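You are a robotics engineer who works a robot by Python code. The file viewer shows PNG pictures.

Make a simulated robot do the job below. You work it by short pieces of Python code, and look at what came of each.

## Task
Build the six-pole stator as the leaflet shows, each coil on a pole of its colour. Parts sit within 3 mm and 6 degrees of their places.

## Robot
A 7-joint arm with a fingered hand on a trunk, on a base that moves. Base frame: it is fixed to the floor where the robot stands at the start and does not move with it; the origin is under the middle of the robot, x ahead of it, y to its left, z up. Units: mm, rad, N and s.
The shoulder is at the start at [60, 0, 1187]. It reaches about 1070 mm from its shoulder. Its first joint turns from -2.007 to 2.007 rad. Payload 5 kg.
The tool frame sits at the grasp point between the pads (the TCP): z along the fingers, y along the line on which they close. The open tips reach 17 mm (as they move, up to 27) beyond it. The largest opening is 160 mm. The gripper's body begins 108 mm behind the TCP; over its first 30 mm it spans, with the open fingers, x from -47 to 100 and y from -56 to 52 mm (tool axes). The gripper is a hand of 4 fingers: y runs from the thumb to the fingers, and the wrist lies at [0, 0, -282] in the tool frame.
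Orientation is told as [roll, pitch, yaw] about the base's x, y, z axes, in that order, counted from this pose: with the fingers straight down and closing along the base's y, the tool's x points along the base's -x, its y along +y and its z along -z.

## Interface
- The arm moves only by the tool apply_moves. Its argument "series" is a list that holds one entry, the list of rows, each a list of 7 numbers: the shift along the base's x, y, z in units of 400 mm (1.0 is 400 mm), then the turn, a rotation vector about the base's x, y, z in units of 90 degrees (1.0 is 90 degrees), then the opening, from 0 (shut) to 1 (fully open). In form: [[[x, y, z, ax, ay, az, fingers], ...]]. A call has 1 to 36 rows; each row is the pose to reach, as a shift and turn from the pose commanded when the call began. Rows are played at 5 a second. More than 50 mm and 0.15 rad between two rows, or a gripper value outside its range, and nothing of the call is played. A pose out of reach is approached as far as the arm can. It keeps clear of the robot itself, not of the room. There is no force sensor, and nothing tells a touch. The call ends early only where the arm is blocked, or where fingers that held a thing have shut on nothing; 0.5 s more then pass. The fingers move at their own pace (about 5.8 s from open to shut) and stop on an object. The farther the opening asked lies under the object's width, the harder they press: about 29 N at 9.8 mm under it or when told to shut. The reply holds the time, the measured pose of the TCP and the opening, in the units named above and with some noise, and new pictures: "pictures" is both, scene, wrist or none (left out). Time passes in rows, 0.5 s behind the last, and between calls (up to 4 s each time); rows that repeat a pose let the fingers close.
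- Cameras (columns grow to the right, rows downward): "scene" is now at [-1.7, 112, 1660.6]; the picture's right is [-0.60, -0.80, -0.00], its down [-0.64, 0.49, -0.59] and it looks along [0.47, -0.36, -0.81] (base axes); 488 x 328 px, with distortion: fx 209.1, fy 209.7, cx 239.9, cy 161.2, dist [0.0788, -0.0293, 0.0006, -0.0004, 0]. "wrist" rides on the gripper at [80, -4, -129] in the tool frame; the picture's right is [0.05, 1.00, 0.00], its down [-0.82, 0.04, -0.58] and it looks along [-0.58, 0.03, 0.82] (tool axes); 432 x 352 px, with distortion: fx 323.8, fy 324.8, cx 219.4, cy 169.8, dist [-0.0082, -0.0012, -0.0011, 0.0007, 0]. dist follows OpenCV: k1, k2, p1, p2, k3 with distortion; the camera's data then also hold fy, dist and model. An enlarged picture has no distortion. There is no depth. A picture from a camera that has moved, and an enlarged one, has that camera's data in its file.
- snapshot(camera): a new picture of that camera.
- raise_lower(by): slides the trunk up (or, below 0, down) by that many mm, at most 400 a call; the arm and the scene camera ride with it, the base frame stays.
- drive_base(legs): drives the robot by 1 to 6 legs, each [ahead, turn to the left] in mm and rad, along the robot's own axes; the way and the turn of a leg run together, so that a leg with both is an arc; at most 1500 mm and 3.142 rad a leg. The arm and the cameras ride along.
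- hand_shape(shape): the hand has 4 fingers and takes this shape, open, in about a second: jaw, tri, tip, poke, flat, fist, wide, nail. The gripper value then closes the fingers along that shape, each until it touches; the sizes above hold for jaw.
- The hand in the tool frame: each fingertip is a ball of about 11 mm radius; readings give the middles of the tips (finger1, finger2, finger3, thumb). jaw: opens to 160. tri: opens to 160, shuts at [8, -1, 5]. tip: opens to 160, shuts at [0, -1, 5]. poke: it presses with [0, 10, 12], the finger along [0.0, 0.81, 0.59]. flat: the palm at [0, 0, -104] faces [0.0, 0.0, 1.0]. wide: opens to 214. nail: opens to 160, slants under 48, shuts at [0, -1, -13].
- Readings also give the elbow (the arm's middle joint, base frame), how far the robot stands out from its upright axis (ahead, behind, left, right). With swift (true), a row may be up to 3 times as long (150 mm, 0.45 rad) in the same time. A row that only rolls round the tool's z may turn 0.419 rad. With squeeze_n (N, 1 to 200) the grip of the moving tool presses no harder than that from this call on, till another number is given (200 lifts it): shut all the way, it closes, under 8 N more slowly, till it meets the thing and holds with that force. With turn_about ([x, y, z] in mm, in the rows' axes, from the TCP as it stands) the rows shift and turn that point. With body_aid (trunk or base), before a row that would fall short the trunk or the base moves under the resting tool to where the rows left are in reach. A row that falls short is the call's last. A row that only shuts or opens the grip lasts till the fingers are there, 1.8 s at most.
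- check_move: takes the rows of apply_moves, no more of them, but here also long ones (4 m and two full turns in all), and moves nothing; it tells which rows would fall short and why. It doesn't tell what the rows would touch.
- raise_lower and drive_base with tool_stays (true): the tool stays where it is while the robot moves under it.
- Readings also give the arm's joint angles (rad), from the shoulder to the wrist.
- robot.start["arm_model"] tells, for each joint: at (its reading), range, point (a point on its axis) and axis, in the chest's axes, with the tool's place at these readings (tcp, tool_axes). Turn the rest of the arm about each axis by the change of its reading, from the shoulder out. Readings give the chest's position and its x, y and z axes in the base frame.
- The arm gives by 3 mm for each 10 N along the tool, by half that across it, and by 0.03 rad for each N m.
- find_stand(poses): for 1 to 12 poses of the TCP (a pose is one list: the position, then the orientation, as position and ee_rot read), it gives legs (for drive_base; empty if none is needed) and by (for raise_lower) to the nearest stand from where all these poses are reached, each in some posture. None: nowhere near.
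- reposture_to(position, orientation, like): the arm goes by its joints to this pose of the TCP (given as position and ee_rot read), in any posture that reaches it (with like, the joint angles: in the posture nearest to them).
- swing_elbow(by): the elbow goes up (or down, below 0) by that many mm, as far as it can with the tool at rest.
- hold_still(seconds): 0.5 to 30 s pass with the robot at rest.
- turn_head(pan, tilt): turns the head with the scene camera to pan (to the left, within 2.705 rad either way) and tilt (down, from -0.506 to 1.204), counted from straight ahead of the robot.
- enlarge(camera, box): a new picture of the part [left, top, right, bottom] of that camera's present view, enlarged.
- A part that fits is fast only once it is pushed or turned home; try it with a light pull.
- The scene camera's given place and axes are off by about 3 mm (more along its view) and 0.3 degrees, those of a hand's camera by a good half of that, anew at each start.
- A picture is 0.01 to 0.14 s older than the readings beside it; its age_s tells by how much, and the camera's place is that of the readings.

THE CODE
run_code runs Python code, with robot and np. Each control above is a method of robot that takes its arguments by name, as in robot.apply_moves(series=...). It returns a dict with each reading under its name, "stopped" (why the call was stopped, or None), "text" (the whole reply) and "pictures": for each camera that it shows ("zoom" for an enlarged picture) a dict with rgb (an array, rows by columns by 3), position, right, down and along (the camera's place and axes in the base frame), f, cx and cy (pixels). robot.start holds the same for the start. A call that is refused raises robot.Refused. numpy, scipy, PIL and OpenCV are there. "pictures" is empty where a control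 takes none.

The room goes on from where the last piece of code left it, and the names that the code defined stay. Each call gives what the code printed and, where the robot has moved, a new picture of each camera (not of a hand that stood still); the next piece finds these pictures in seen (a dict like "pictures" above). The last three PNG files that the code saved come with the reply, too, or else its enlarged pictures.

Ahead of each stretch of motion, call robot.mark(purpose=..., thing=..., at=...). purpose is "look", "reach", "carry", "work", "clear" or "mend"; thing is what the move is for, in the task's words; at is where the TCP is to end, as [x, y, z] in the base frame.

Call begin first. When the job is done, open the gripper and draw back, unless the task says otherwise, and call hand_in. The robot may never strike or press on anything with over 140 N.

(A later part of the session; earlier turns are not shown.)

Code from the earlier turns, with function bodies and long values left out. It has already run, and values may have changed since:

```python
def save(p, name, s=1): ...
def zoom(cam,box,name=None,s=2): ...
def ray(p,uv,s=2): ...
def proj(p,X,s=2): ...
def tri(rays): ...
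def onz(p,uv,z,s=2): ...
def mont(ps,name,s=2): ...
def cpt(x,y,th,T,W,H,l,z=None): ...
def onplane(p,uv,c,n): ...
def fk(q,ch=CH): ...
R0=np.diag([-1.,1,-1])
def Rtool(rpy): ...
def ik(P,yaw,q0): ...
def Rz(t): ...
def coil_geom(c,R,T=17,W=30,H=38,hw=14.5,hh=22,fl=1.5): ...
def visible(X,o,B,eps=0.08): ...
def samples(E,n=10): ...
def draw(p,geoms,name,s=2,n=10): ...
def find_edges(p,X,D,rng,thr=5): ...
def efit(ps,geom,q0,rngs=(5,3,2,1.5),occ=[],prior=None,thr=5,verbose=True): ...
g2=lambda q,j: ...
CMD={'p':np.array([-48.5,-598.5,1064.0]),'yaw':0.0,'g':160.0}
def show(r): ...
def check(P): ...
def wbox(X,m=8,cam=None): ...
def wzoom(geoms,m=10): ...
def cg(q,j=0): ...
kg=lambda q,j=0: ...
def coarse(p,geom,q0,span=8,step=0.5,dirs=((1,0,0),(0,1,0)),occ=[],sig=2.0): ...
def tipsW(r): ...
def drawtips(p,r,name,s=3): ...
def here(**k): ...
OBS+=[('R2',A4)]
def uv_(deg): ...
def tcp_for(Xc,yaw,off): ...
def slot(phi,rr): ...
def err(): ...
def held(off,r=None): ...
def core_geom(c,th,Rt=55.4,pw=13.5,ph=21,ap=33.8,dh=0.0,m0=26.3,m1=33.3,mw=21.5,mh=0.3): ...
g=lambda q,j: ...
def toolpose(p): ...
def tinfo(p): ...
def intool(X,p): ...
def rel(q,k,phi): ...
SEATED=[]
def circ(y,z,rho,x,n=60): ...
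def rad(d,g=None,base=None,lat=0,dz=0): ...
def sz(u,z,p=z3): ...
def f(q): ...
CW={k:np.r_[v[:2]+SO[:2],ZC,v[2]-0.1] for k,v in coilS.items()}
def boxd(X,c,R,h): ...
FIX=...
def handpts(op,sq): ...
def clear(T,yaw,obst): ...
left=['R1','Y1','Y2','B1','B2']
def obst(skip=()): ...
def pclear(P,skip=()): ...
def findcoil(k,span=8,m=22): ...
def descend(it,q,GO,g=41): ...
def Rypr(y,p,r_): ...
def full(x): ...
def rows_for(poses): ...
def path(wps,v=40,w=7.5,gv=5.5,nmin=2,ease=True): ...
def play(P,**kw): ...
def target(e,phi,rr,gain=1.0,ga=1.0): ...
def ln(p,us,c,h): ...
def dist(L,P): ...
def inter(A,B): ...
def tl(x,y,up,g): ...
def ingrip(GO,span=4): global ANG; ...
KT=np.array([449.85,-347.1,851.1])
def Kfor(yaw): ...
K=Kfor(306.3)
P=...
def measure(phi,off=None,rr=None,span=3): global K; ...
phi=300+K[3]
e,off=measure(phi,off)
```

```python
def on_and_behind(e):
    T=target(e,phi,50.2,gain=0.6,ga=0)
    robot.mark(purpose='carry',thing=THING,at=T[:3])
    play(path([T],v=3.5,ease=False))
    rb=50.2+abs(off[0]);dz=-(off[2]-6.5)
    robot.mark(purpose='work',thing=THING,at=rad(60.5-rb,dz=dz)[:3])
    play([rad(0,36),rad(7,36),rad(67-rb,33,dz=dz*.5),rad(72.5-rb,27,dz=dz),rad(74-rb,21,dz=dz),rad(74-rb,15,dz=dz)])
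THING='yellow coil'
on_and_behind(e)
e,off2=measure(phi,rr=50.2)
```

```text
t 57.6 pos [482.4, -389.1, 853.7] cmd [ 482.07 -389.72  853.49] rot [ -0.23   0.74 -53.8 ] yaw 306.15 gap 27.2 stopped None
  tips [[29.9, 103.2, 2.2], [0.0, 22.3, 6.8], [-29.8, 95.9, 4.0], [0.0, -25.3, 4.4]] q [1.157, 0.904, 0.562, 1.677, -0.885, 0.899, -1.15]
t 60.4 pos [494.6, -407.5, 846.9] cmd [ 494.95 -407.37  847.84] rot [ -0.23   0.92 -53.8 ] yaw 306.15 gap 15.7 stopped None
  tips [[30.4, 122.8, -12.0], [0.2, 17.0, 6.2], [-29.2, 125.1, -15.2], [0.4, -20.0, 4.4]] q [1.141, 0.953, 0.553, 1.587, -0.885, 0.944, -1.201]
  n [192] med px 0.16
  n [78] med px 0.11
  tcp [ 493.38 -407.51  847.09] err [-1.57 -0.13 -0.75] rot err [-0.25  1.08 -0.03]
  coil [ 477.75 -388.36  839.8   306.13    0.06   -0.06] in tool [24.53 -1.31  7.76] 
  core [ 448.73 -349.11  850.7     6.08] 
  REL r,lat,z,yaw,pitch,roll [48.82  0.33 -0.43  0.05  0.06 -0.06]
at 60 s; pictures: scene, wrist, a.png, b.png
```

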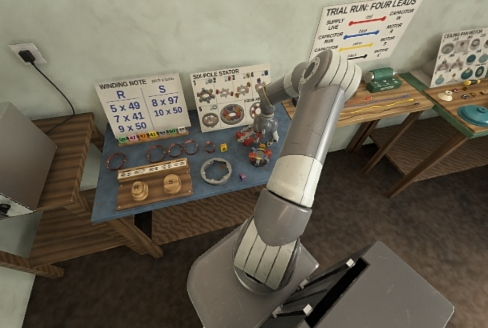

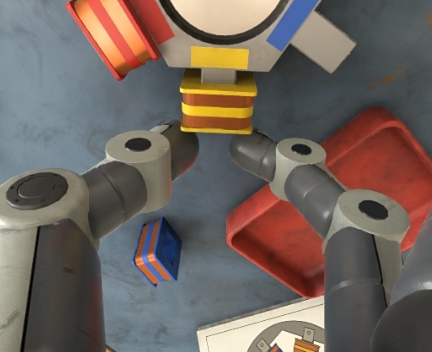

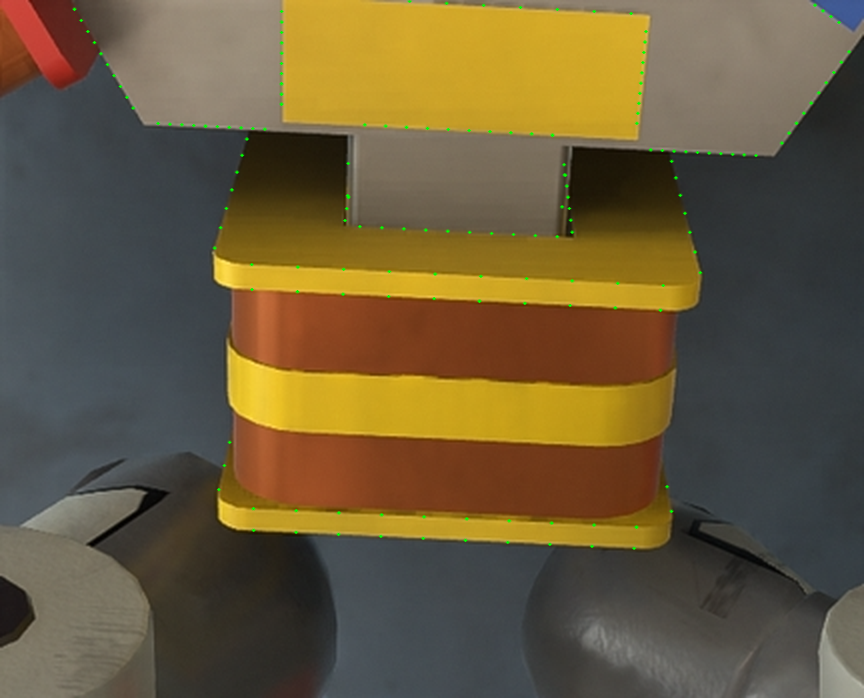

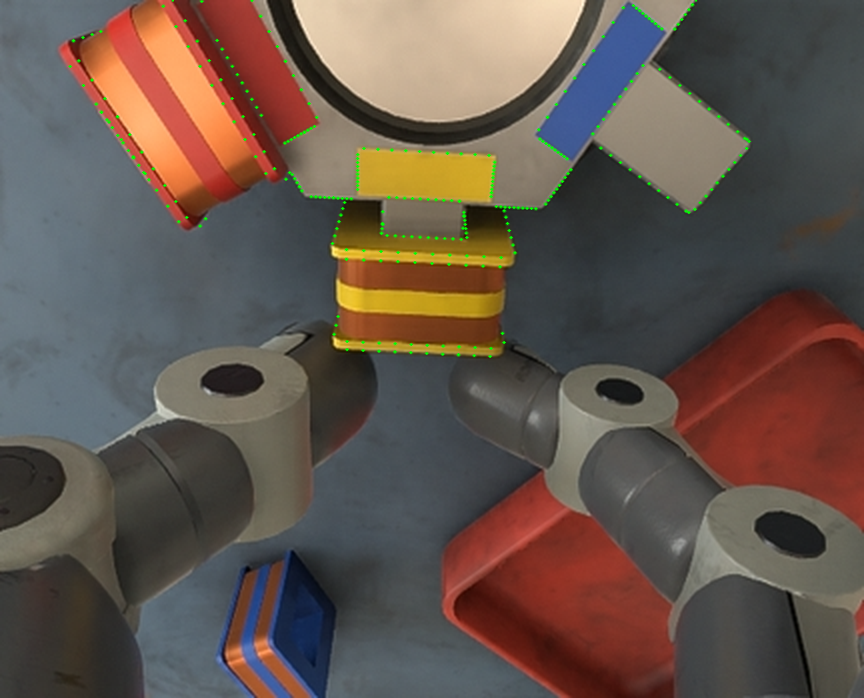

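```python
def pushhome(e,off2,rb=60.4):
    d=rb-(e[0]+abs(off2[0]))
    return play([rad(d*x) for x in (0.3,0.6,0.85,1)])
r=pushhome(e,off2)
e,off2=measure(phi,rr=43)
```

```text
t 61.4 pos [489.4, -398.8, 849.0] cmd [ 487.32 -396.91  847.84] rot [ -0.23   0.92 -53.8 ] yaw 306.15 gap 15.3 stopped None
  tips [[30.4, 122.8, -12.0], [0.2, 17.0, 6.2], [-30.5, 124.9, -14.0], [0.4, -20.0, 4.4]] q [1.159, 0.939, 0.572, 1.634, -0.908, 0.922, -1.159]
  n [244] med px 0.12
  n [59] med px 0.11
  tcp [ 486.63 -398.51  846.79] err [-0.69 -1.59 -1.05] rot err [-0.22  1.01 -0.02]
  coil [ 474.46 -384.77  839.48  305.97   -0.11   -0.01] in tool [18.14 -1.71  7.64] 
  core [ 448.64 -350.25  850.47    6.23] 
  REL r,lat,z,yaw,pitch,roll [43.11  0.42 -0.52 -0.26 -0.11 -0.01]
at 61 s; pictures: scene, wrist, a.png, b.png
```

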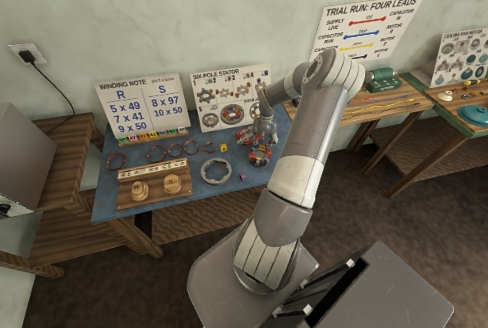

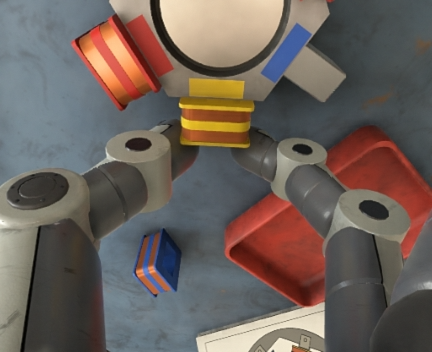

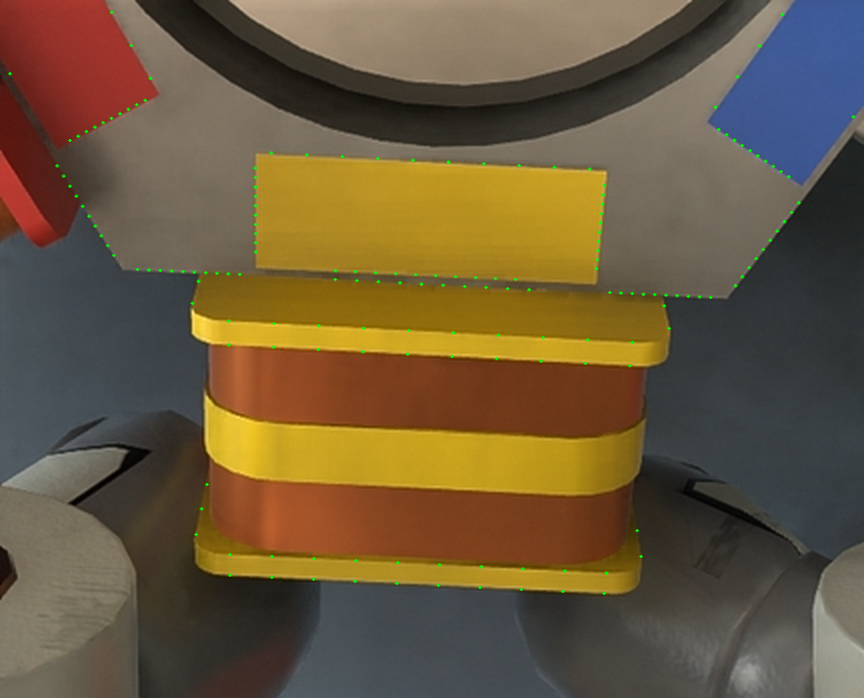

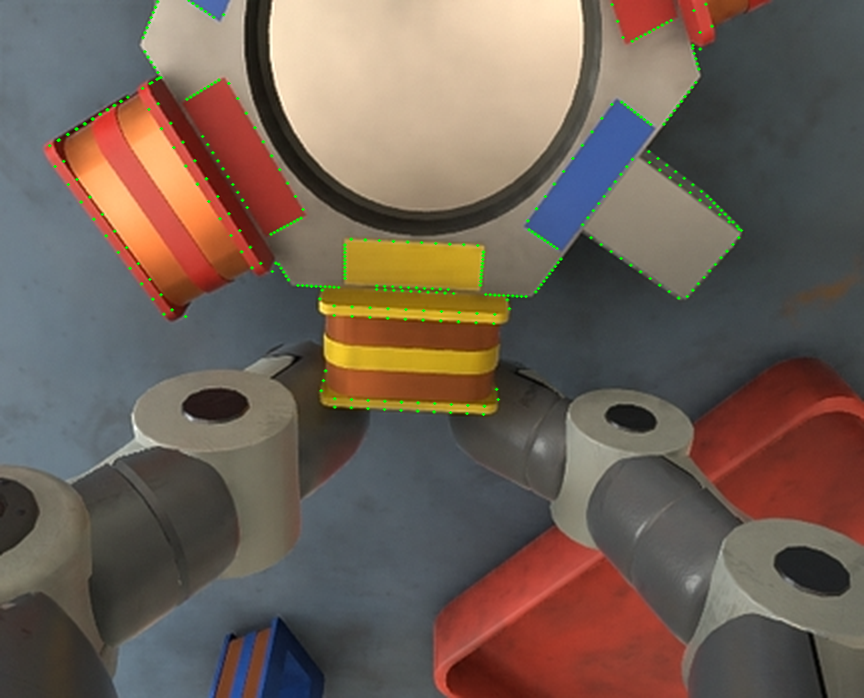

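```python
SEATED.append(306.2)
GO=np.array([-2.3,-1.7,14.0])
T=tcp_for(CW['Y2'][:3],342,GO)-[0.7,0.2,0]
P=path([rad(7,17,dz=3),rad(12,24,dz=42),[560,-330,900,325,34,0.3,0],[*(T+[0,0,40]),342.1,43,0,0]],v=25,w=7.5)
pclear(P[3:]);check(P)
robot.mark(purpose='reach',thing='second yellow coil',at=list(T))
r=play(P)
q,it,er=findcoil('Y2')
print(clear(T,342,obst(['Y2'])))
```

```text
10 {'core': (20.8, 1), 'Y2': (19.9, 9), 'ring': (38.2, 9)}
every row is in reach
fingertips at the last pose, as now bent (base frame): [[623.0, -114.0, 885.0], [619.0, -223.0, 867.0], [681.0, -130.0, 887.0], [608.0, -258.0, 869.0]]
t 64.5 pos [613.2, -240.3, 873.2] cmd [ 613.68 -239.62  872.75] rot [ -0.23   0.11 -18.16] yaw 342.1 gap 41.8 stopped None
  tips [[30.5, 121.7, -13.2], [0.2, 31.8, 5.2], [-30.5, 124.9, -14.0], [0.1, -34.5, 3.9]] q [0.876, 0.958, 0.681, 1.583, -1.014, 1.023, -1.436]
  n [117] med px 0.09
  tcp [ 613.42 -240.23  872.21] err [-0.26 -0.61 -0.54] rot err [-0.18  0.13 -0.32]
   Y2 [ 615.1  -241.99  819.64  161.88] prior [ 616.04 -241.75  818.75  162.  ] in tool [-2.27 -0.99 52.57]
{'ring': 10.0, 'cu1': 7.8, 'cu2': 11.1}
at 64 s; pictures: scene, wrist, a.png
```

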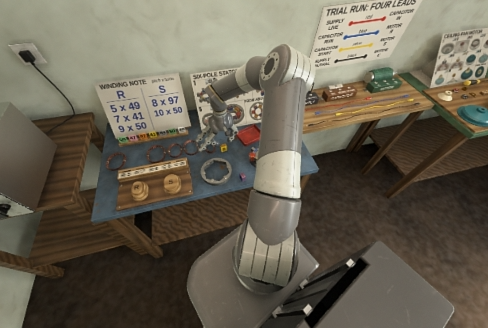

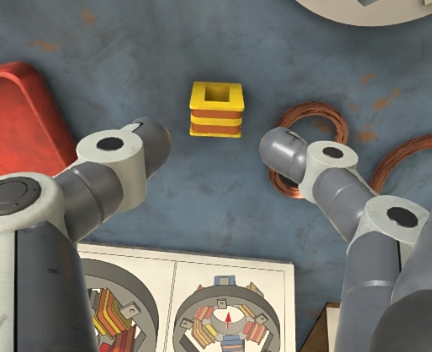

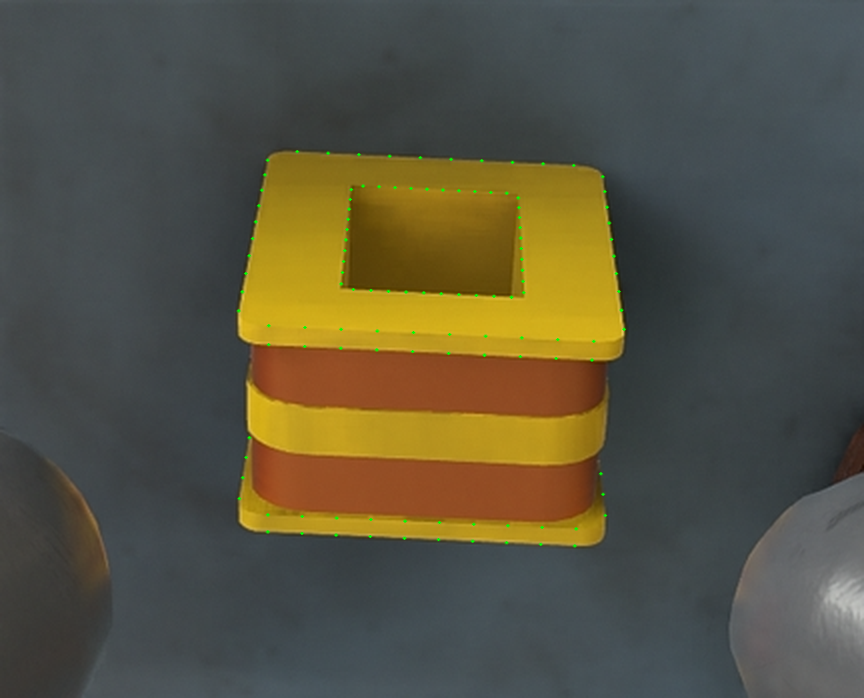

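```python
r=descend(it,q,GO,g=40);off=ingrip(GO)
if np.abs(off-GO).max()<1.6:
    r=play([here(g=18)],squeeze_n=12);off=ingrip(GO)
```

```text
t 65.9 pos [614.8, -239.1, 834.4] cmd [ 613.87 -238.93  834.18] rot [ -0.11   0.11 -18.16] yaw 341.88 gap 40.0 stopped None
  tips [[30.5, 121.7, -13.2], [0.0, 31.1, 6.4], [-30.5, 124.9, -14.0], [0.1, -32.6, 4.2]] q [0.85, 1.019, 0.644, 1.566, -1.03, 0.965, -1.4]
  n [113] med px 0.1
  tcp [ 614.48 -239.94  833.52] err [ 0.61 -1.01 -0.66] rot err [-0.09  0.12 -0.11]
  coil [ 614.82 -242.21  818.12  341.89    0.09    0.  ] in tool [-1.07 -2.02 15.4 ] ang [0.   0.09 0.  ]
t 67.2 pos [614.6, -239.2, 834.2] cmd [ 613.87 -238.93  834.18] rot [ -0.11   0.11 -18.16] yaw 341.88 gap 26.5 stopped None
  tips [[30.0, 109.7, -3.1], [-0.2, 22.0, 5.9], [-29.9, 108.8, -1.1], [0.0, -24.7, 3.9]] q [0.85, 1.019, 0.644, 1.567, -1.03, 0.963, -1.4]
  n [115] med px 0.09
  tcp [ 614.3  -240.14  833.33] err [ 0.44 -1.21 -0.85] rot err [-0.08  0.11 -0.12]
  coil [ 614.84 -242.    818.67  341.8     0.23   -1.25] in tool [-1.12 -1.57 14.66] ang [-0.08  0.23 -1.25]
at 67 s; pictures: scene, wrist, a.png
```

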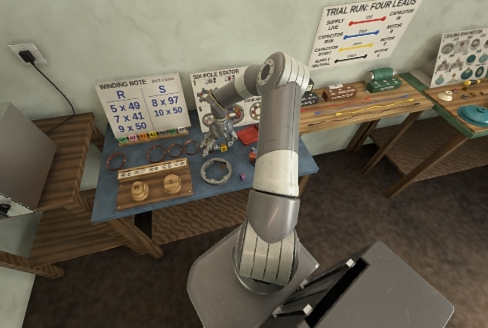

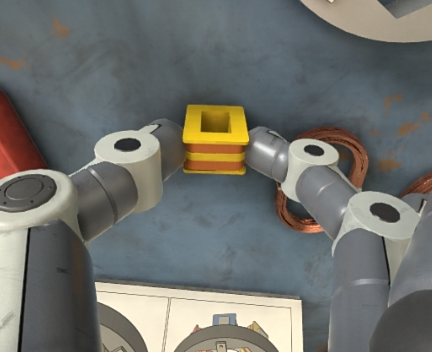

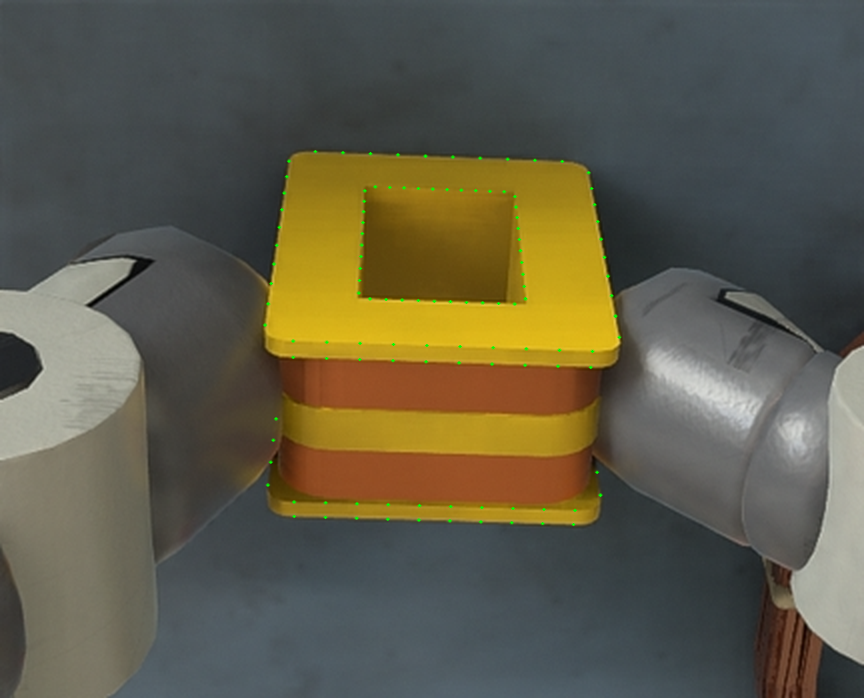

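```python
left.remove('Y2');phi=126.2;K=np.array([448.8,-350,851.3,6.2]);THING='second yellow coil'
T=tcp_for(slot(phi,72.5),306.2,off)+[1.0,1.0,0]
P=path([here(z=878,x=CMD['p'][0]-14,yaw=339),[500,-250,897,320,18,*(-ANG[1:]/2)],[*(T+uv_(phi)*7+[6,3,20]),308,18,*-ANG[1:]],[*T,306.2-ANG[0],18,*-ANG[1:]]],v=24,w=6.5)
pclear(P[2:]);check(P)
robot.mark(purpose='carry',thing=THING,at=list(tcp_for(slot(phi,50),306.2,off)))
r=play(P)
e,off=measure(phi,off)
```

```text
12 {'core': (-1.4, 10), 'ring': (16.5, 11), 'B2': (28.4, 11)}
every row is in reach
fingertips at the last pose, as now bent (base frame): [[478.0, -200.0, 861.0], [426.0, -275.0, 850.0], [513.0, -248.0, 860.0], [388.0, -303.0, 851.0]]
t 70.5 pos [406.0, -287.9, 855.1] cmd [ 407.59 -288.67  855.46] rot [  1.09   0.11 -53.4 ] yaw 306.28 gap 26.8 stopped None
  tips [[30.4, 97.2, 4.2], [-0.2, 22.0, 5.9], [-29.4, 101.9, 1.9], [0.0, -24.7, 3.9]] q [1.21, 0.705, 0.581, 2.114, -0.888, 0.609, -0.881]
  n [445] med px 0.2
  n [114] med px 0.09
  tcp [ 406.84 -288.16  855.33] err [-0.75  0.5  -0.13] rot err [1.21 0.19 0.31]
  coil [ 406.49 -289.79  840.62  306.66    0.28   -0.01] in tool [-1.15 -1.56 14.68] 
  core [ 449.36 -349.51  851.2     6.35] 
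  REL r,lat,z,yaw,pitch,roll [73.51 -0.86 -0.1   0.31  0.28 -0.01]
at 70 s; pictures: scene, wrist, a.png, b.png
```

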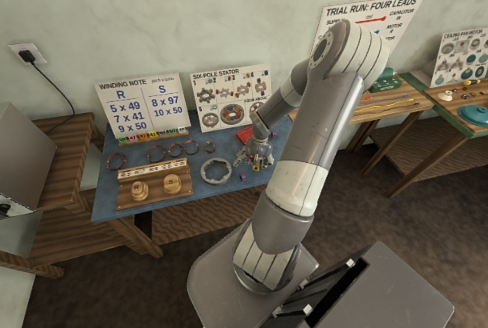

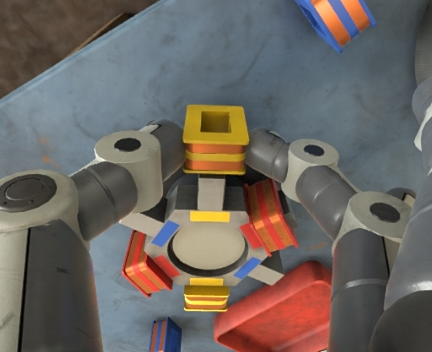

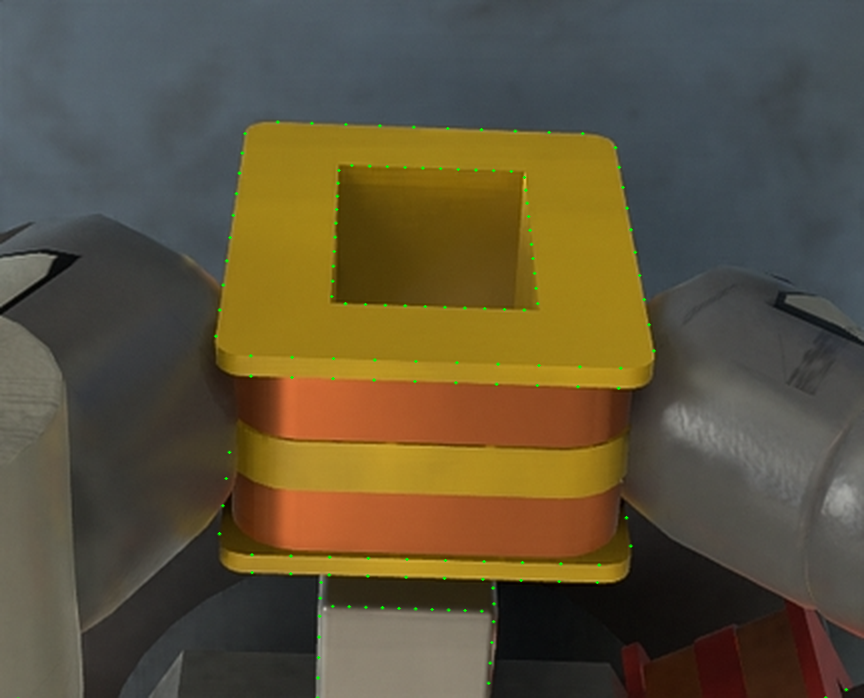

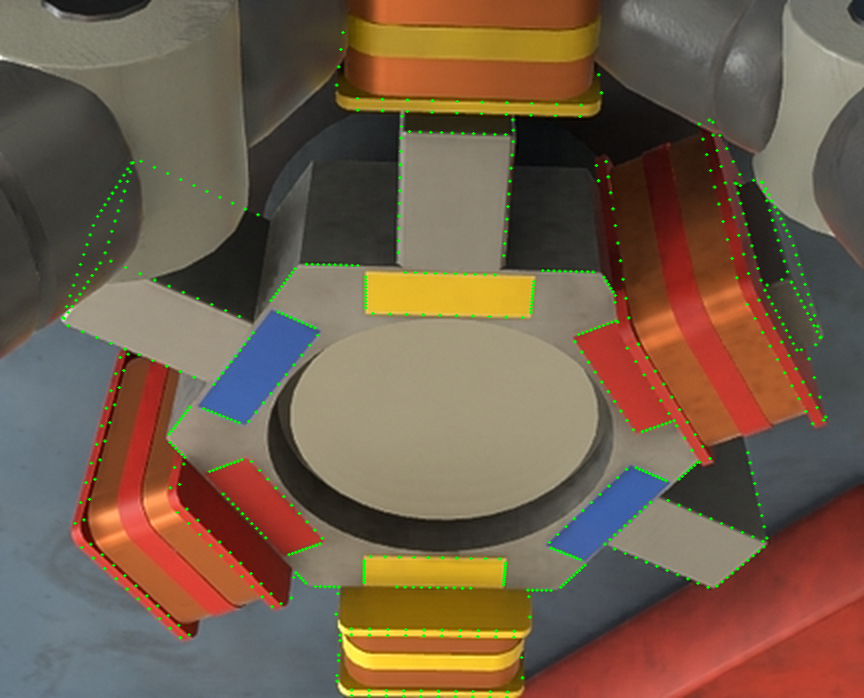

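```python
phi=120+K[3]
r=play([target(e,phi,69.5,gain=0.8,ga=0.7),target(e,phi,66,gain=0.8,ga=0.7)])
e,off=measure(phi,off)
```

```text
t 71.3 pos [412.1, -294.5, 856.3] cmd [ 411.46 -295.08  855.54] rot [  1.32  -0.34 -53.92] yaw 306.06 gap 26.8 stopped None
  tips [[30.4, 97.2, 4.2], [-0.2, 22.0, 5.9], [-29.4, 101.9, 1.9], [0.0, -24.7, 3.9]] q [1.21, 0.712, 0.576, 2.094, -0.888, 0.611, -0.883]
  n [406] med px 0.16
  n [114] med px 0.09
  tcp [ 411.43 -295.11  855.95] err [-0.02 -0.03  0.41] rot err [ 1.28 -0.31 -0.02]
  coil [ 411.15 -296.84  841.25  306.11   -0.23    0.05] in tool [-1.14 -1.57 14.68] 
  core [ 449.07 -349.66  852.15    6.33] 
  REL r,lat,z,yaw,pitch,roll [65.02 -0.75 -0.42 -0.23 -0.23  0.05]
at 71 s; pictures: scene, wrist, a.png, b.png
```

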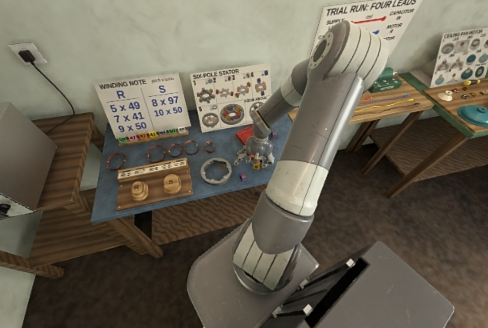

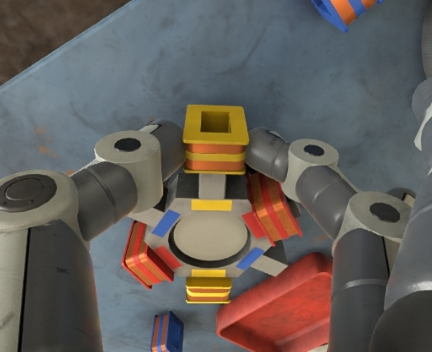

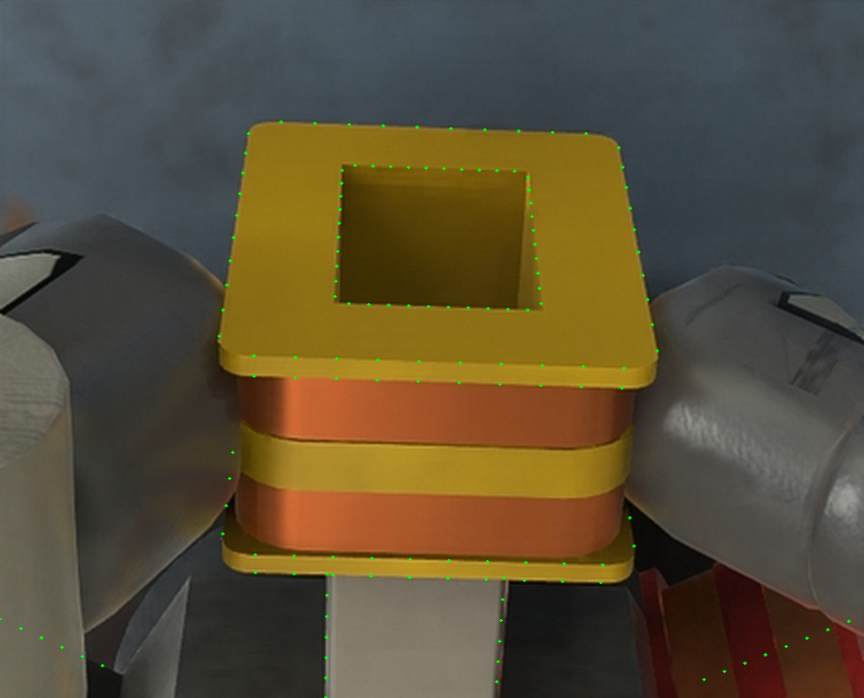

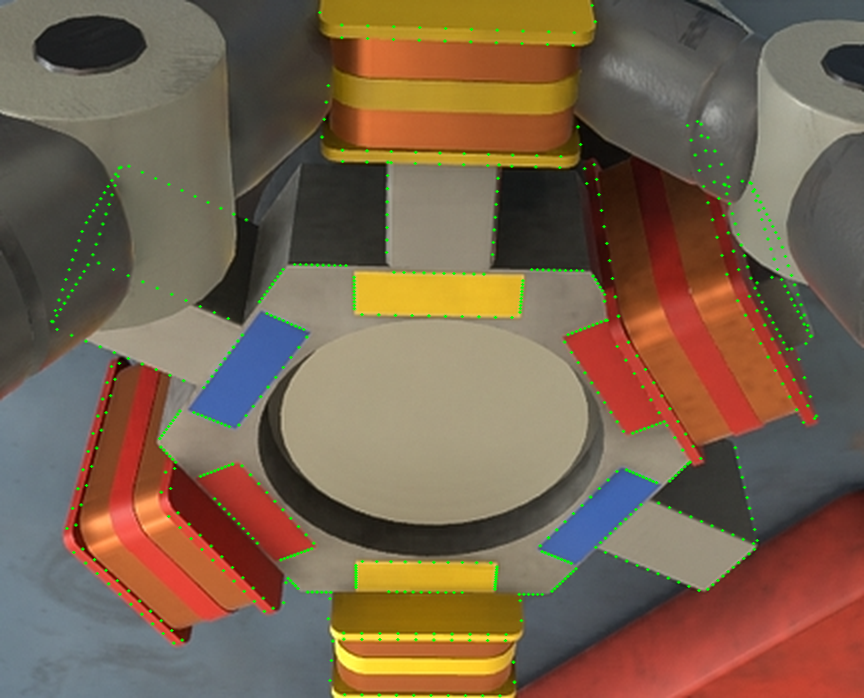

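```python
r=play([target(e,phi,x,gain=0.9,ga=0) for x in (64.9,64.0,62,59.5)])
e,off=measure(phi,off)
```

```text
t 72.3 pos [412.7, -299.8, 855.3] cmd [ 414.18 -299.93  855.92] rot [  1.38  -0.34 -53.92] yaw 306.06 gap 26.8 stopped None
  tips [[30.4, 97.2, 4.2], [-0.2, 22.0, 5.9], [-29.4, 101.9, 1.9], [0.0, -24.7, 3.9]] q [1.211, 0.719, 0.578, 2.08, -0.887, 0.621, -0.897]
  n [388] med px 0.16
  n [114] med px 0.1
  tcp [ 415.32 -300.51  854.91] err [ 1.14 -0.58 -1.01] rot err [ 1.4  -0.35  0.09]
  coil [ 415.09 -302.19  840.22  306.22   -0.25    0.19] in tool [-1.13 -1.54 14.67] 
  core [ 450.38 -349.93  850.88    6.36] 
  REL r,lat,z,yaw,pitch,roll [59.37  0.12 -0.18 -0.13 -0.25  0.19]
at 72 s; pictures: scene, wrist, a.png, b.png
```

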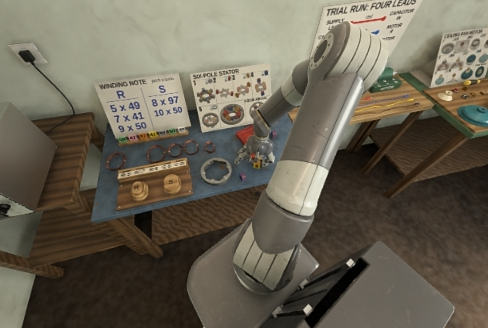

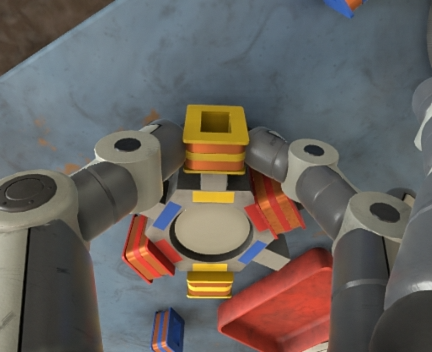

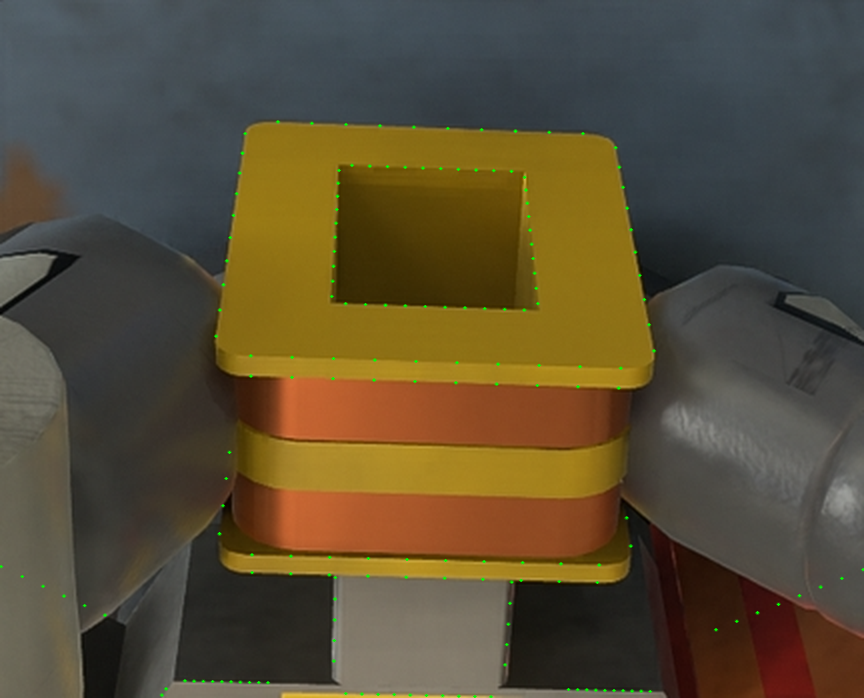

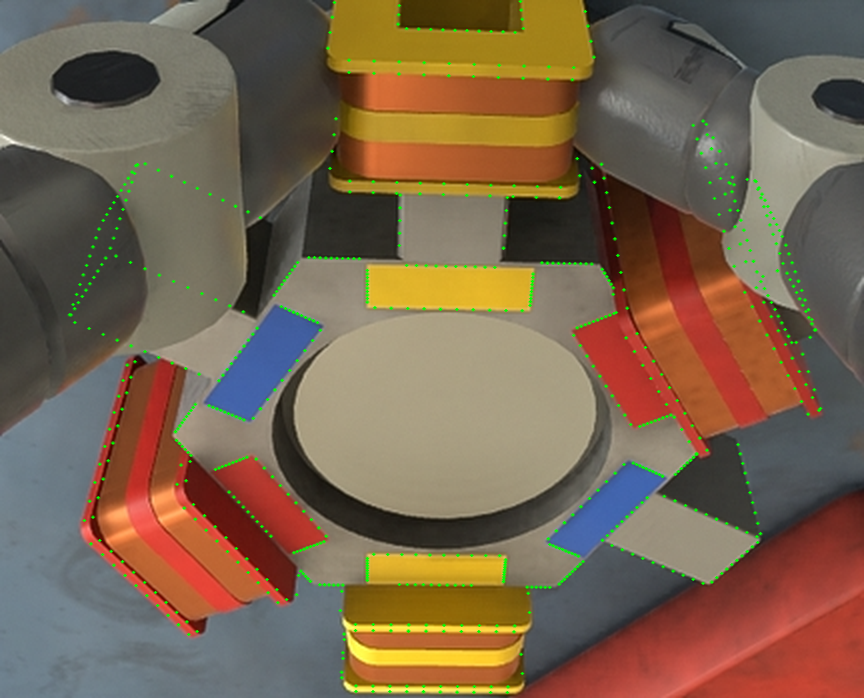

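```python
def on_and_behind(e,rb=52.4):
    r0=rb-abs(off[0]);T=target(e,phi,r0,gain=0.6,ga=0)
    robot.mark(purpose='carry',thing=THING,at=T[:3])
    play(path([T],v=3.5,ease=False))
    dz=-(off[2]-6.8);D=r0+24-rb
    robot.mark(purpose='work',thing=THING,at=rad(60.5-rb,dz=dz)[:3])
    play([rad(0,36),rad(7,36),rad(D-7,33,dz=dz*.5),rad(D-1.5,27,dz=dz),rad(D,21,dz=dz),rad(D,15,dz=dz)]);return r0
r0=on_and_behind(e)
e,off2=measure(phi,rr=r0)
if abs(e[0]-r0)<2.5 and np.abs(e[3:]).max()<3 and abs(off2[1]+1.5)<1.5:
    r=pushhome(e,off2);e,off2=measure(phi,rr=43)
```

```text
t 73.2 pos [418.7, -305.9, 856.5] cmd [ 419.04 -306.41  856.03] rot [  1.32  -0.34 -53.97] yaw 306.06 gap 26.7 stopped None
  tips [[30.4, 97.2, 4.2], [-0.7, 22.8, 5.9], [-29.4, 101.9, 1.9], [0.0, -24.7, 3.9]] q [1.213, 0.73, 0.579, 2.056, -0.883, 0.637, -0.916]
t 76.2 pos [405.7, -287.6, 847.6] cmd [ 405.49 -287.99  848.16] rot [  1.38  -0.34 -53.92] yaw 306.06 gap 14.6 stopped None
  tips [[29.8, 122.5, -12.0], [0.0, 12.9, 5.4], [-30.2, 120.1, -10.6], [-0.1, -18.9, 2.8]] q [1.192, 0.712, 0.553, 2.122, -0.895, 0.571, -0.846]
  n [410] med px 0.17
  n [87] med px 0.13
  tcp [ 405.74 -288.05  847.9 ] err [ 0.25 -0.07 -0.26] rot err [ 1.36 -0.34  0.07]
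  coil [ 418.45 -307.93  840.97  306.38    0.16    0.21] in tool [-23.51  -1.62   7.03] 
  core [ 449.47 -349.64  851.83    6.35] 
  REL r,lat,z,yaw,pitch,roll [51.98  0.27 -0.38  0.03  0.16  0.21]
t 77.2 pos [413.7, -298.8, 847.1] cmd [ 414.43 -300.14  848.16] rot [  1.26  -0.34 -54.09] yaw 306.06 gap 16.0 stopped None
  tips [[29.8, 122.5, -12.0], [-0.3, 17.7, 6.4], [-30.5, 125.2, -15.6], [-0.2, -19.4, 4.0]] q [1.196, 0.733, 0.559, 2.079, -0.89, 0.606, -0.883]
  n [381] med px 0.17
  n [91] med px 0.19
  tcp [ 413.92 -299.66  846.52] err [-0.51  0.48 -1.64] rot err [ 1.36 -0.21  0.03]
  coil [ 424.74 -315.71  839.05  306.34    0.22   -0.56] in tool [-19.32  -0.89   7.52] 
  core [ 450.04 -350.13  850.02    6.58] 
  REL r,lat,z,yaw,pitch,roll [42.72 -0.19 -0.49 -0.24  0.22 -0.56]
at 77 s; pictures: scene, wrist, a.png, b.png
```

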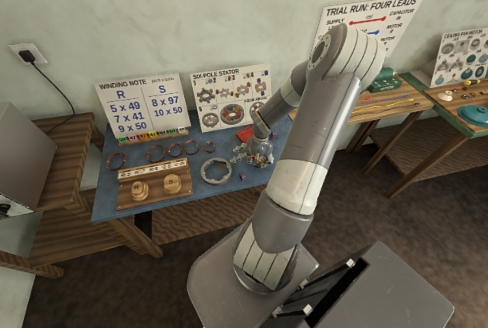

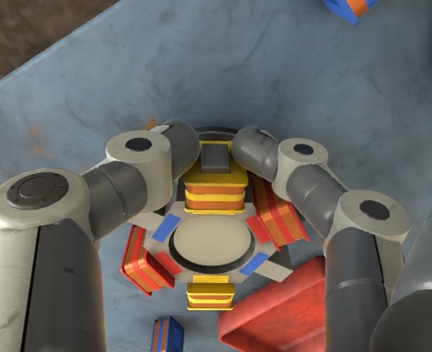

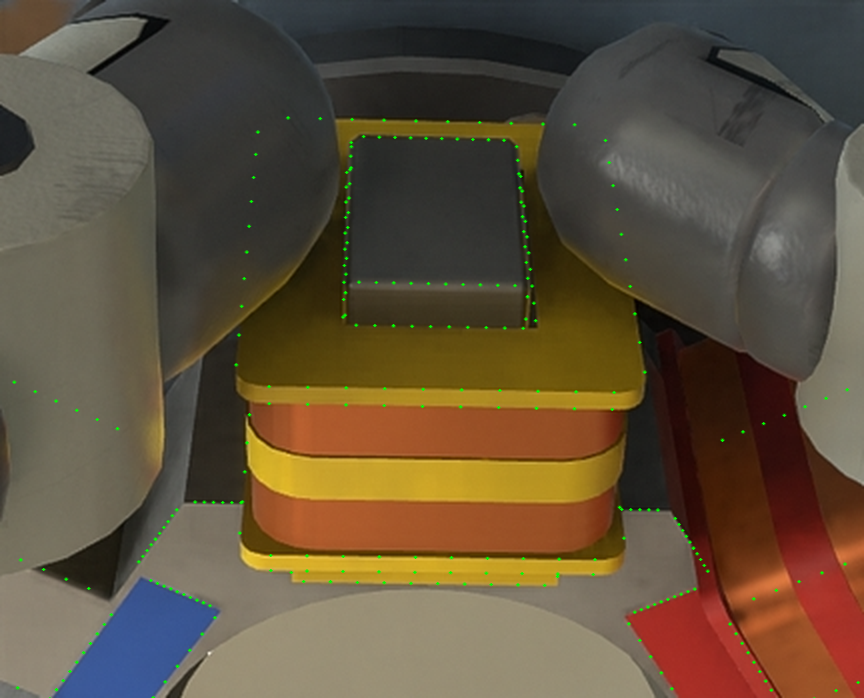

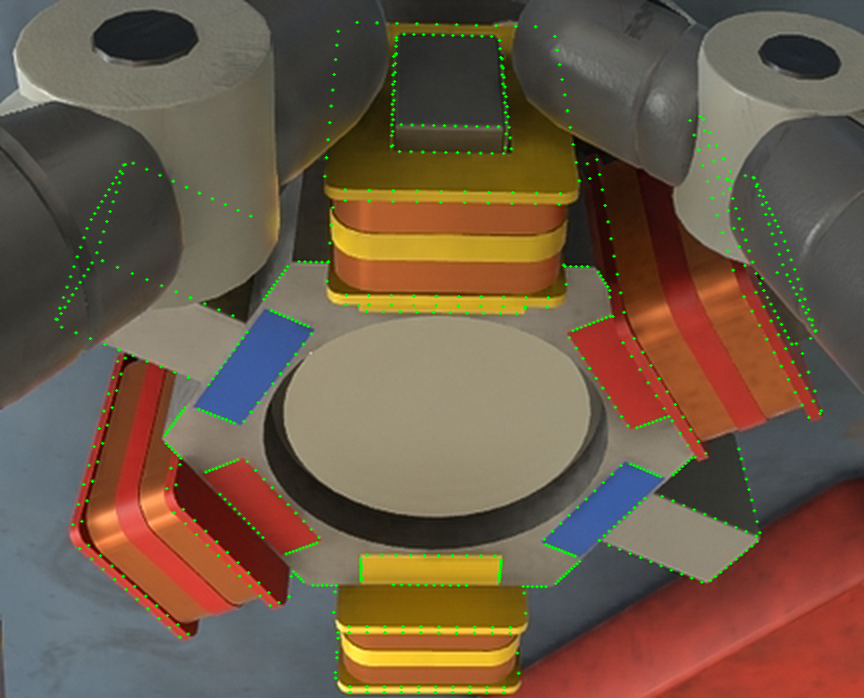

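```python
SEATED.append(126.4)
def RT(y,p=0,r_=0): return Rypr(y,p,r_).as_matrix()@R0
def tcp_for(Xc,yaw,off,p=0,r_=0): return np.array(Xc)-RT(yaw,p,r_)@np.array(off)
RC=np.array([518.5,-133.0,0]);FIX.pop('ring',None)
def clear(T,yaw,obst,p=0,r_=0,modes=((8,0),(0,1))):
    out={}
    for op,sq in modes:
        X,rd=handpts(op,sq);X=T+X@RT(yaw,p,r_).T;rd=rd+1
        D={k:boxd(X,*o) for k,o in obst.items()}
        D['table']=X[:,2]-799.5
        D['ring']=np.hypot(np.maximum(0,abs(np.linalg.norm((X-RC)[:,:2],axis=1)-64)-10),np.maximum(0,X[:,2]-823.5))
        for k,d in D.items(): out[k]=min(out.get(k,99),(d-rd).min())
    return {k:round(float(v),1) for k,v in out.items() if v<30}
def obst(skip=()):
    o=dict(FIX,**{j:(CW[j][:3],Rz(np.radians(CW[j][3])),np.array([9,15,19])) for j in left})
    for f in SEATED: o['c%d'%f]=(KT+uv_(f)*42.8-[0,0,11],Rz(np.radians(f)),np.array([9,15,19]))
    for f in (6.4,66.4,126.4): o['p%d'%f]=(KT-[0,0,10.5],Rz(np.radians(f)),np.array([55.5,7,10.5]))
    return {k:v for k,v in o.items() if k not in skip}
def pclear(P,skip=()):
    out={}
    for i,p in enumerate(P):
        for k,v in clear(p[:3],p[3],obst(skip),p[5],p[6]).items():
            if v<out.get(k,(99,))[0]: out[k]=(v,i)
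    print(len(P),out)
def descend(it,q,GO,g=41):
    d=RT(CMD['yaw'],CMD['pitch'],CMD['roll'])@(it-GO);T=CMD['p']+d;yaw=CMD['yaw']+((q[3]-CMD['yaw']+90)%180-90)+YO
    return play(path([[T[0],T[1],(T[2]+CMD['p'][2])/2,yaw,(g+CMD['g'])/2],[*T,yaw,g]],v=16))
CW['B2']=np.array([411,-211.5,818.6,81.7])
yv=RT(261.7,18,2)[:,1];YO=351.7-np.degrees(np.arctan2(yv[1],yv[0]))%360;print(YO)
GO=RT(261.7+YO,18,2).T@RT(261.7)@np.array([2.3,-1.6,9.0])+[0,0,5];print(GO)
T=tcp_for(CW['B2'][:3],261.7+YO,GO,18,2);print(T,clear(T,261.7,obst(['B2']),18,2))
P=path([rad(7,17,dz=3),rad(13,25,dz=38),[405,-250,892,282,35,10,1.6],[*(T+[0,0,40]),261.7+YO,43,18,2]],v=22,w=6.5)
pclear(P[2:]);check(P)
```

```text
0.6182611320165847
[-0.58 -1.9  14.21]
[ 411.87 -215.51  832.35] {'c66': 19.8, 'p66': 19.8, 'table': 10.9, 'ring': 5.5}
9 {'c66': (28.6, 0), 'c126': (18.4, 0), 'p126': (25.0, 0), 'B2': (18.4, 8)}
every row is in reach
fingertips at the last pose, as now bent (base frame): [[536.0, -208.0, 897.0], [430.0, -216.0, 868.0], [531.0, -266.0, 882.0], [393.0, -211.0, 868.0]]
at 77 s; pictures: scene, wrist
```

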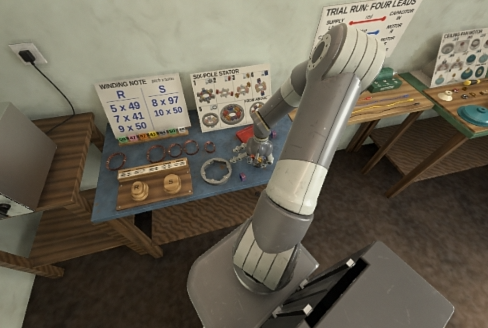

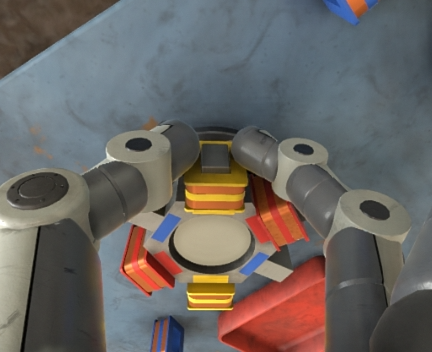

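```python
THING='blue coil'
robot.mark(purpose='reach',thing=THING,at=list(T))
r=play(P)
q,it,er=findcoil('B2')
```

```text
Traceback (most recent call last):
  File "code56", line 3, in <module>
    r=play(P)
  File "code31", line 27, in play
    r=robot.apply_moves(series=[[[float(x) for x in row] for row in rows_for(c)]],**kw)
Refused: row 6 steps farther than a row can; nothing moved
at 77 s; pictures: scene, wrist
```

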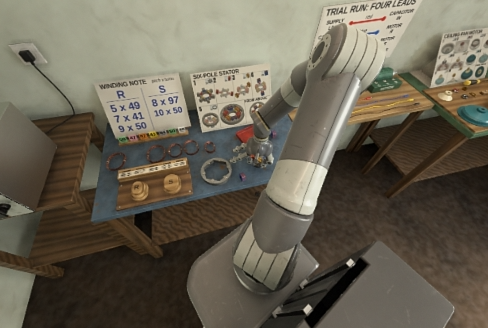

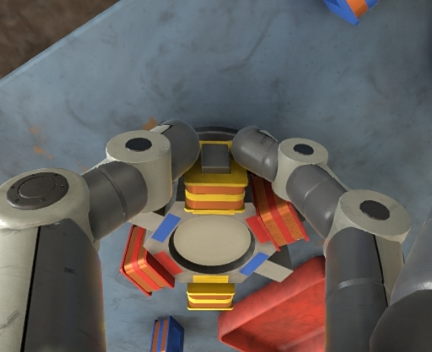

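```python
P=path([rad(7,17,dz=3),rad(13,25,dz=38),[405,-250,892,282,35,10,1.6],[*(T+[0,0,40]),261.7+YO,43,18,2]],v=18,w=5.2)
r=play(P)
q,it,er=findcoil('B2')
```

```text
t 80.3 pos [411.8, -216.0, 874.2] cmd [ 411.87 -215.51  872.35] rot [  2.18  17.82 -97.46] yaw 262.32 gap 40.4 stopped None
  tips [[29.8, 122.5, -12.0], [0.3, 31.2, 7.7], [-30.5, 125.2, -15.6], [0.3, -32.9, 3.6]] q [1.314, 0.723, 0.665, 2.124, -0.44, 0.679, -0.553]
  n [117] med px 0.11
  tcp [ 411.63 -215.37  874.25] err [-0.24  0.15  1.89] rot err [ 2.2  17.91  0.29]
   B2 [ 409.7  -209.94  819.83   81.7 ] prior [ 411.  -211.5  818.6   81.7] in tool [-11.86  -4.65  53.22]
at 80 s; pictures: scene, wrist, a.png
```

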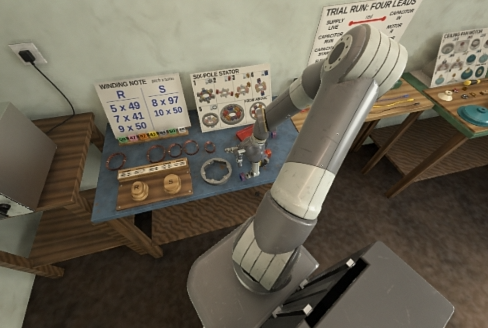

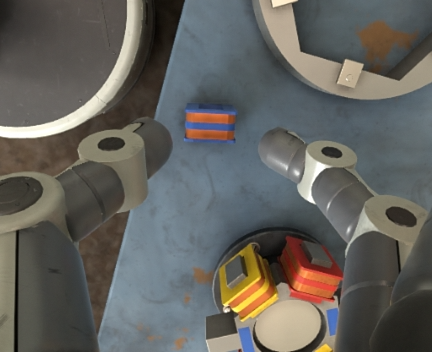

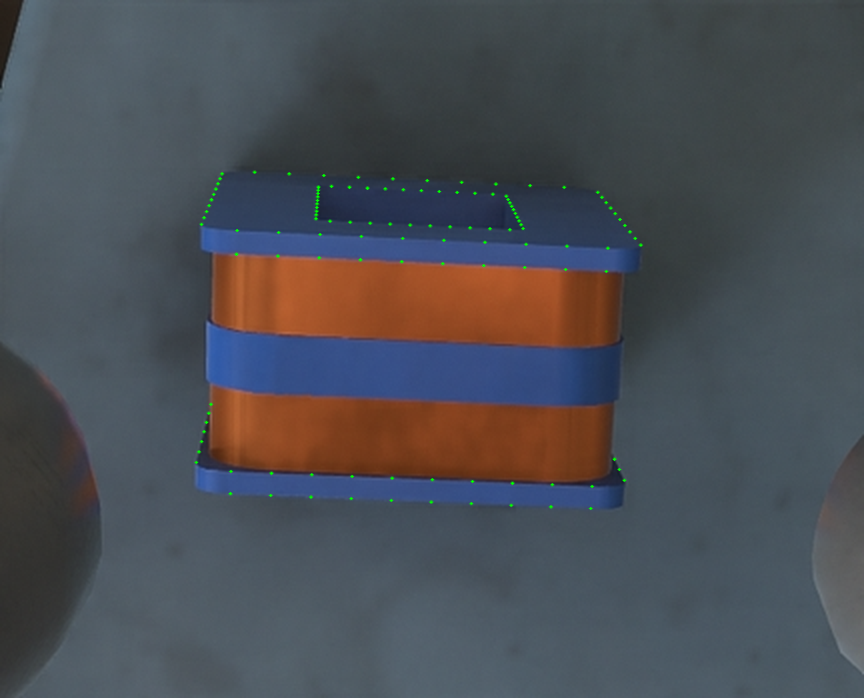

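```python
def target(e,phi,rr,gain=1.0,ga=1.0):
    d=uv_(phi)*(rr-e[0])-gain*(uv_(phi+90)*e[1]+np.array([0,0,e[2]]))
    R0_=Rypr(CMD['yaw'],CMD['pitch'],CMD['roll'])
    R1_=Rypr(CMD['yaw'],0,0)*Rypr(CMD['yaw']+ga*e[3],ga*e[4],ga*e[5]).inv()*R0_
    a1=R1_.as_euler('ZYX',degrees=True);a1[0]=CMD['yaw']+(a1[0]-CMD['yaw']+180)%360-180
    d+=(R0_.as_matrix()-R1_.as_matrix())@R0@off
    return [*(CMD['p']+d),a1[0],CMD['g'],a1[1],a1[2]]
WR1=zoom('wrist',[245,0,431,110])
r=descend(it,q,GO,g=40);off=ingrip(GO)
if np.abs(off-GO).max()<1.8:
    r=play([here(g=18)],squeeze_n=12);off=ingrip(GO)
```

```text
t 81.7 pos [411.0, -213.7, 831.7] cmd [ 410.67 -213.99  831.7 ] rot [  2.18  17.82 -97.4 ] yaw 262.32 gap 38.8 stopped None
  tips [[29.8, 122.5, -12.0], [0.3, 31.2, 7.7], [-30.5, 125.2, -15.6], [0.3, -32.9, 3.6]] q [1.272, 0.817, 0.611, 2.112, -0.489, 0.59, -0.494]
  n [118] med px 0.13
  tcp [ 410.55 -212.85  831.02] err [-0.13  1.14 -0.68] rot err [ 2.19 17.96  0.18]
  coil [ 409.8  -209.38  818.59  261.56    0.03    0.01] in tool [-0.65 -1.68 12.79] ang [ -0.76 -17.97  -1.99]
t 83.2 pos [411.0, -213.6, 831.7] cmd [ 410.67 -213.99  831.7 ] rot [  2.18  17.82 -97.4 ] yaw 262.32 gap 25.7 stopped None
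  tips [[30.0, 111.3, -3.7], [0.7, 23.1, 5.7], [-29.3, 109.3, -2.1], [-0.4, -24.7, 3.5]] q [1.272, 0.815, 0.609, 2.112, -0.489, 0.588, -0.494]
  n [117] med px 0.14
  tcp [ 410.55 -212.81  831.03] err [-0.12  1.18 -0.67] rot err [ 2.19 17.93  0.19]
  coil [ 410.11 -209.82  818.92  261.99   -0.52   -0.31] in tool [-0.96 -1.3  12.38] ang [ -0.32 -18.52  -2.31]
at 83 s; pictures: scene, wrist, a.png
```

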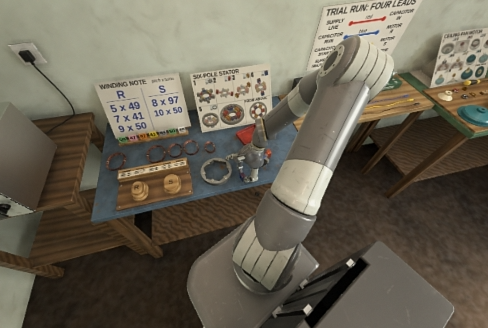

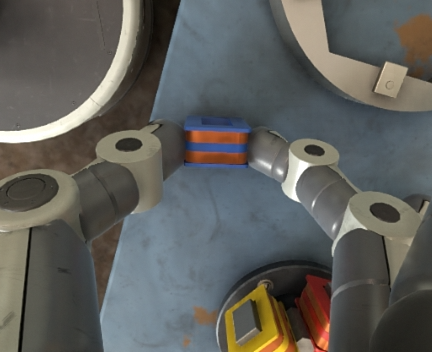

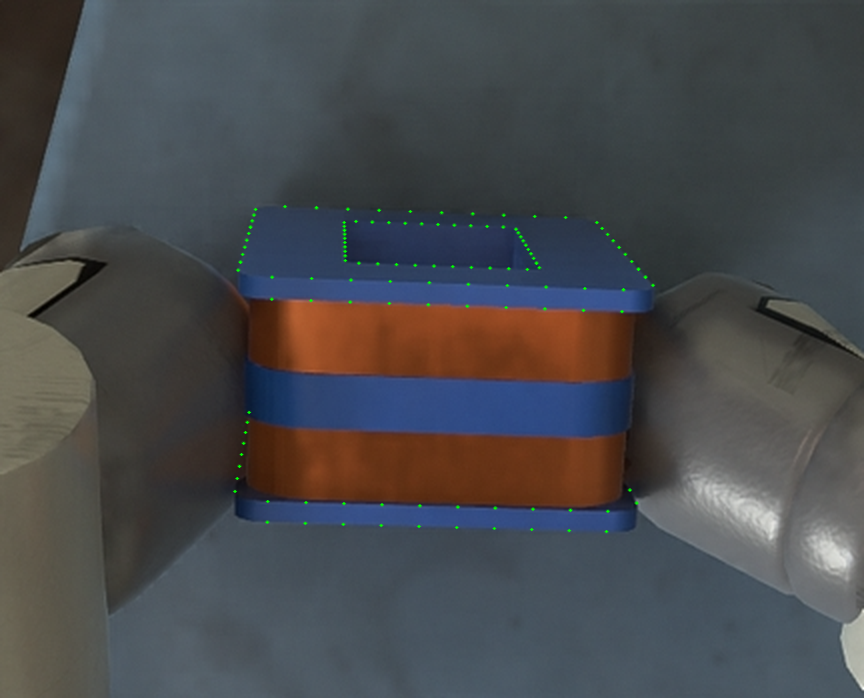

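```python
left.remove('B2');phi=186.5;K=Kfor(186.5);K[3]=6.5
T=tcp_for(slot(phi,73.5),186.8,off,18.5,2.3)
P=path([here(z=885,yaw=258),[385,-280,908,222,18,18.3,2.2],[*(T+uv_(phi)*8+[0,3,25]),189,18,18.5,2.3],[*T,186.8,18,18.5,2.3]],v=22,w=6.0)
pclear(P[2:]);check(P)
```

```text
16 {'c66': (19.9, 3), 'p66': (26.6, 3), 'c246': (26.1, 8), 'p6': (13.2, 15), 'c126': (24.2, 15)}
every row is in reach
fingertips at the last pose, as now bent (base frame): [[412.0, -461.0, 870.0], [377.0, -377.0, 848.0], [356.0, -466.0, 849.0], [372.0, -330.0, 848.0]]
at 83 s; pictures: scene, wrist
```

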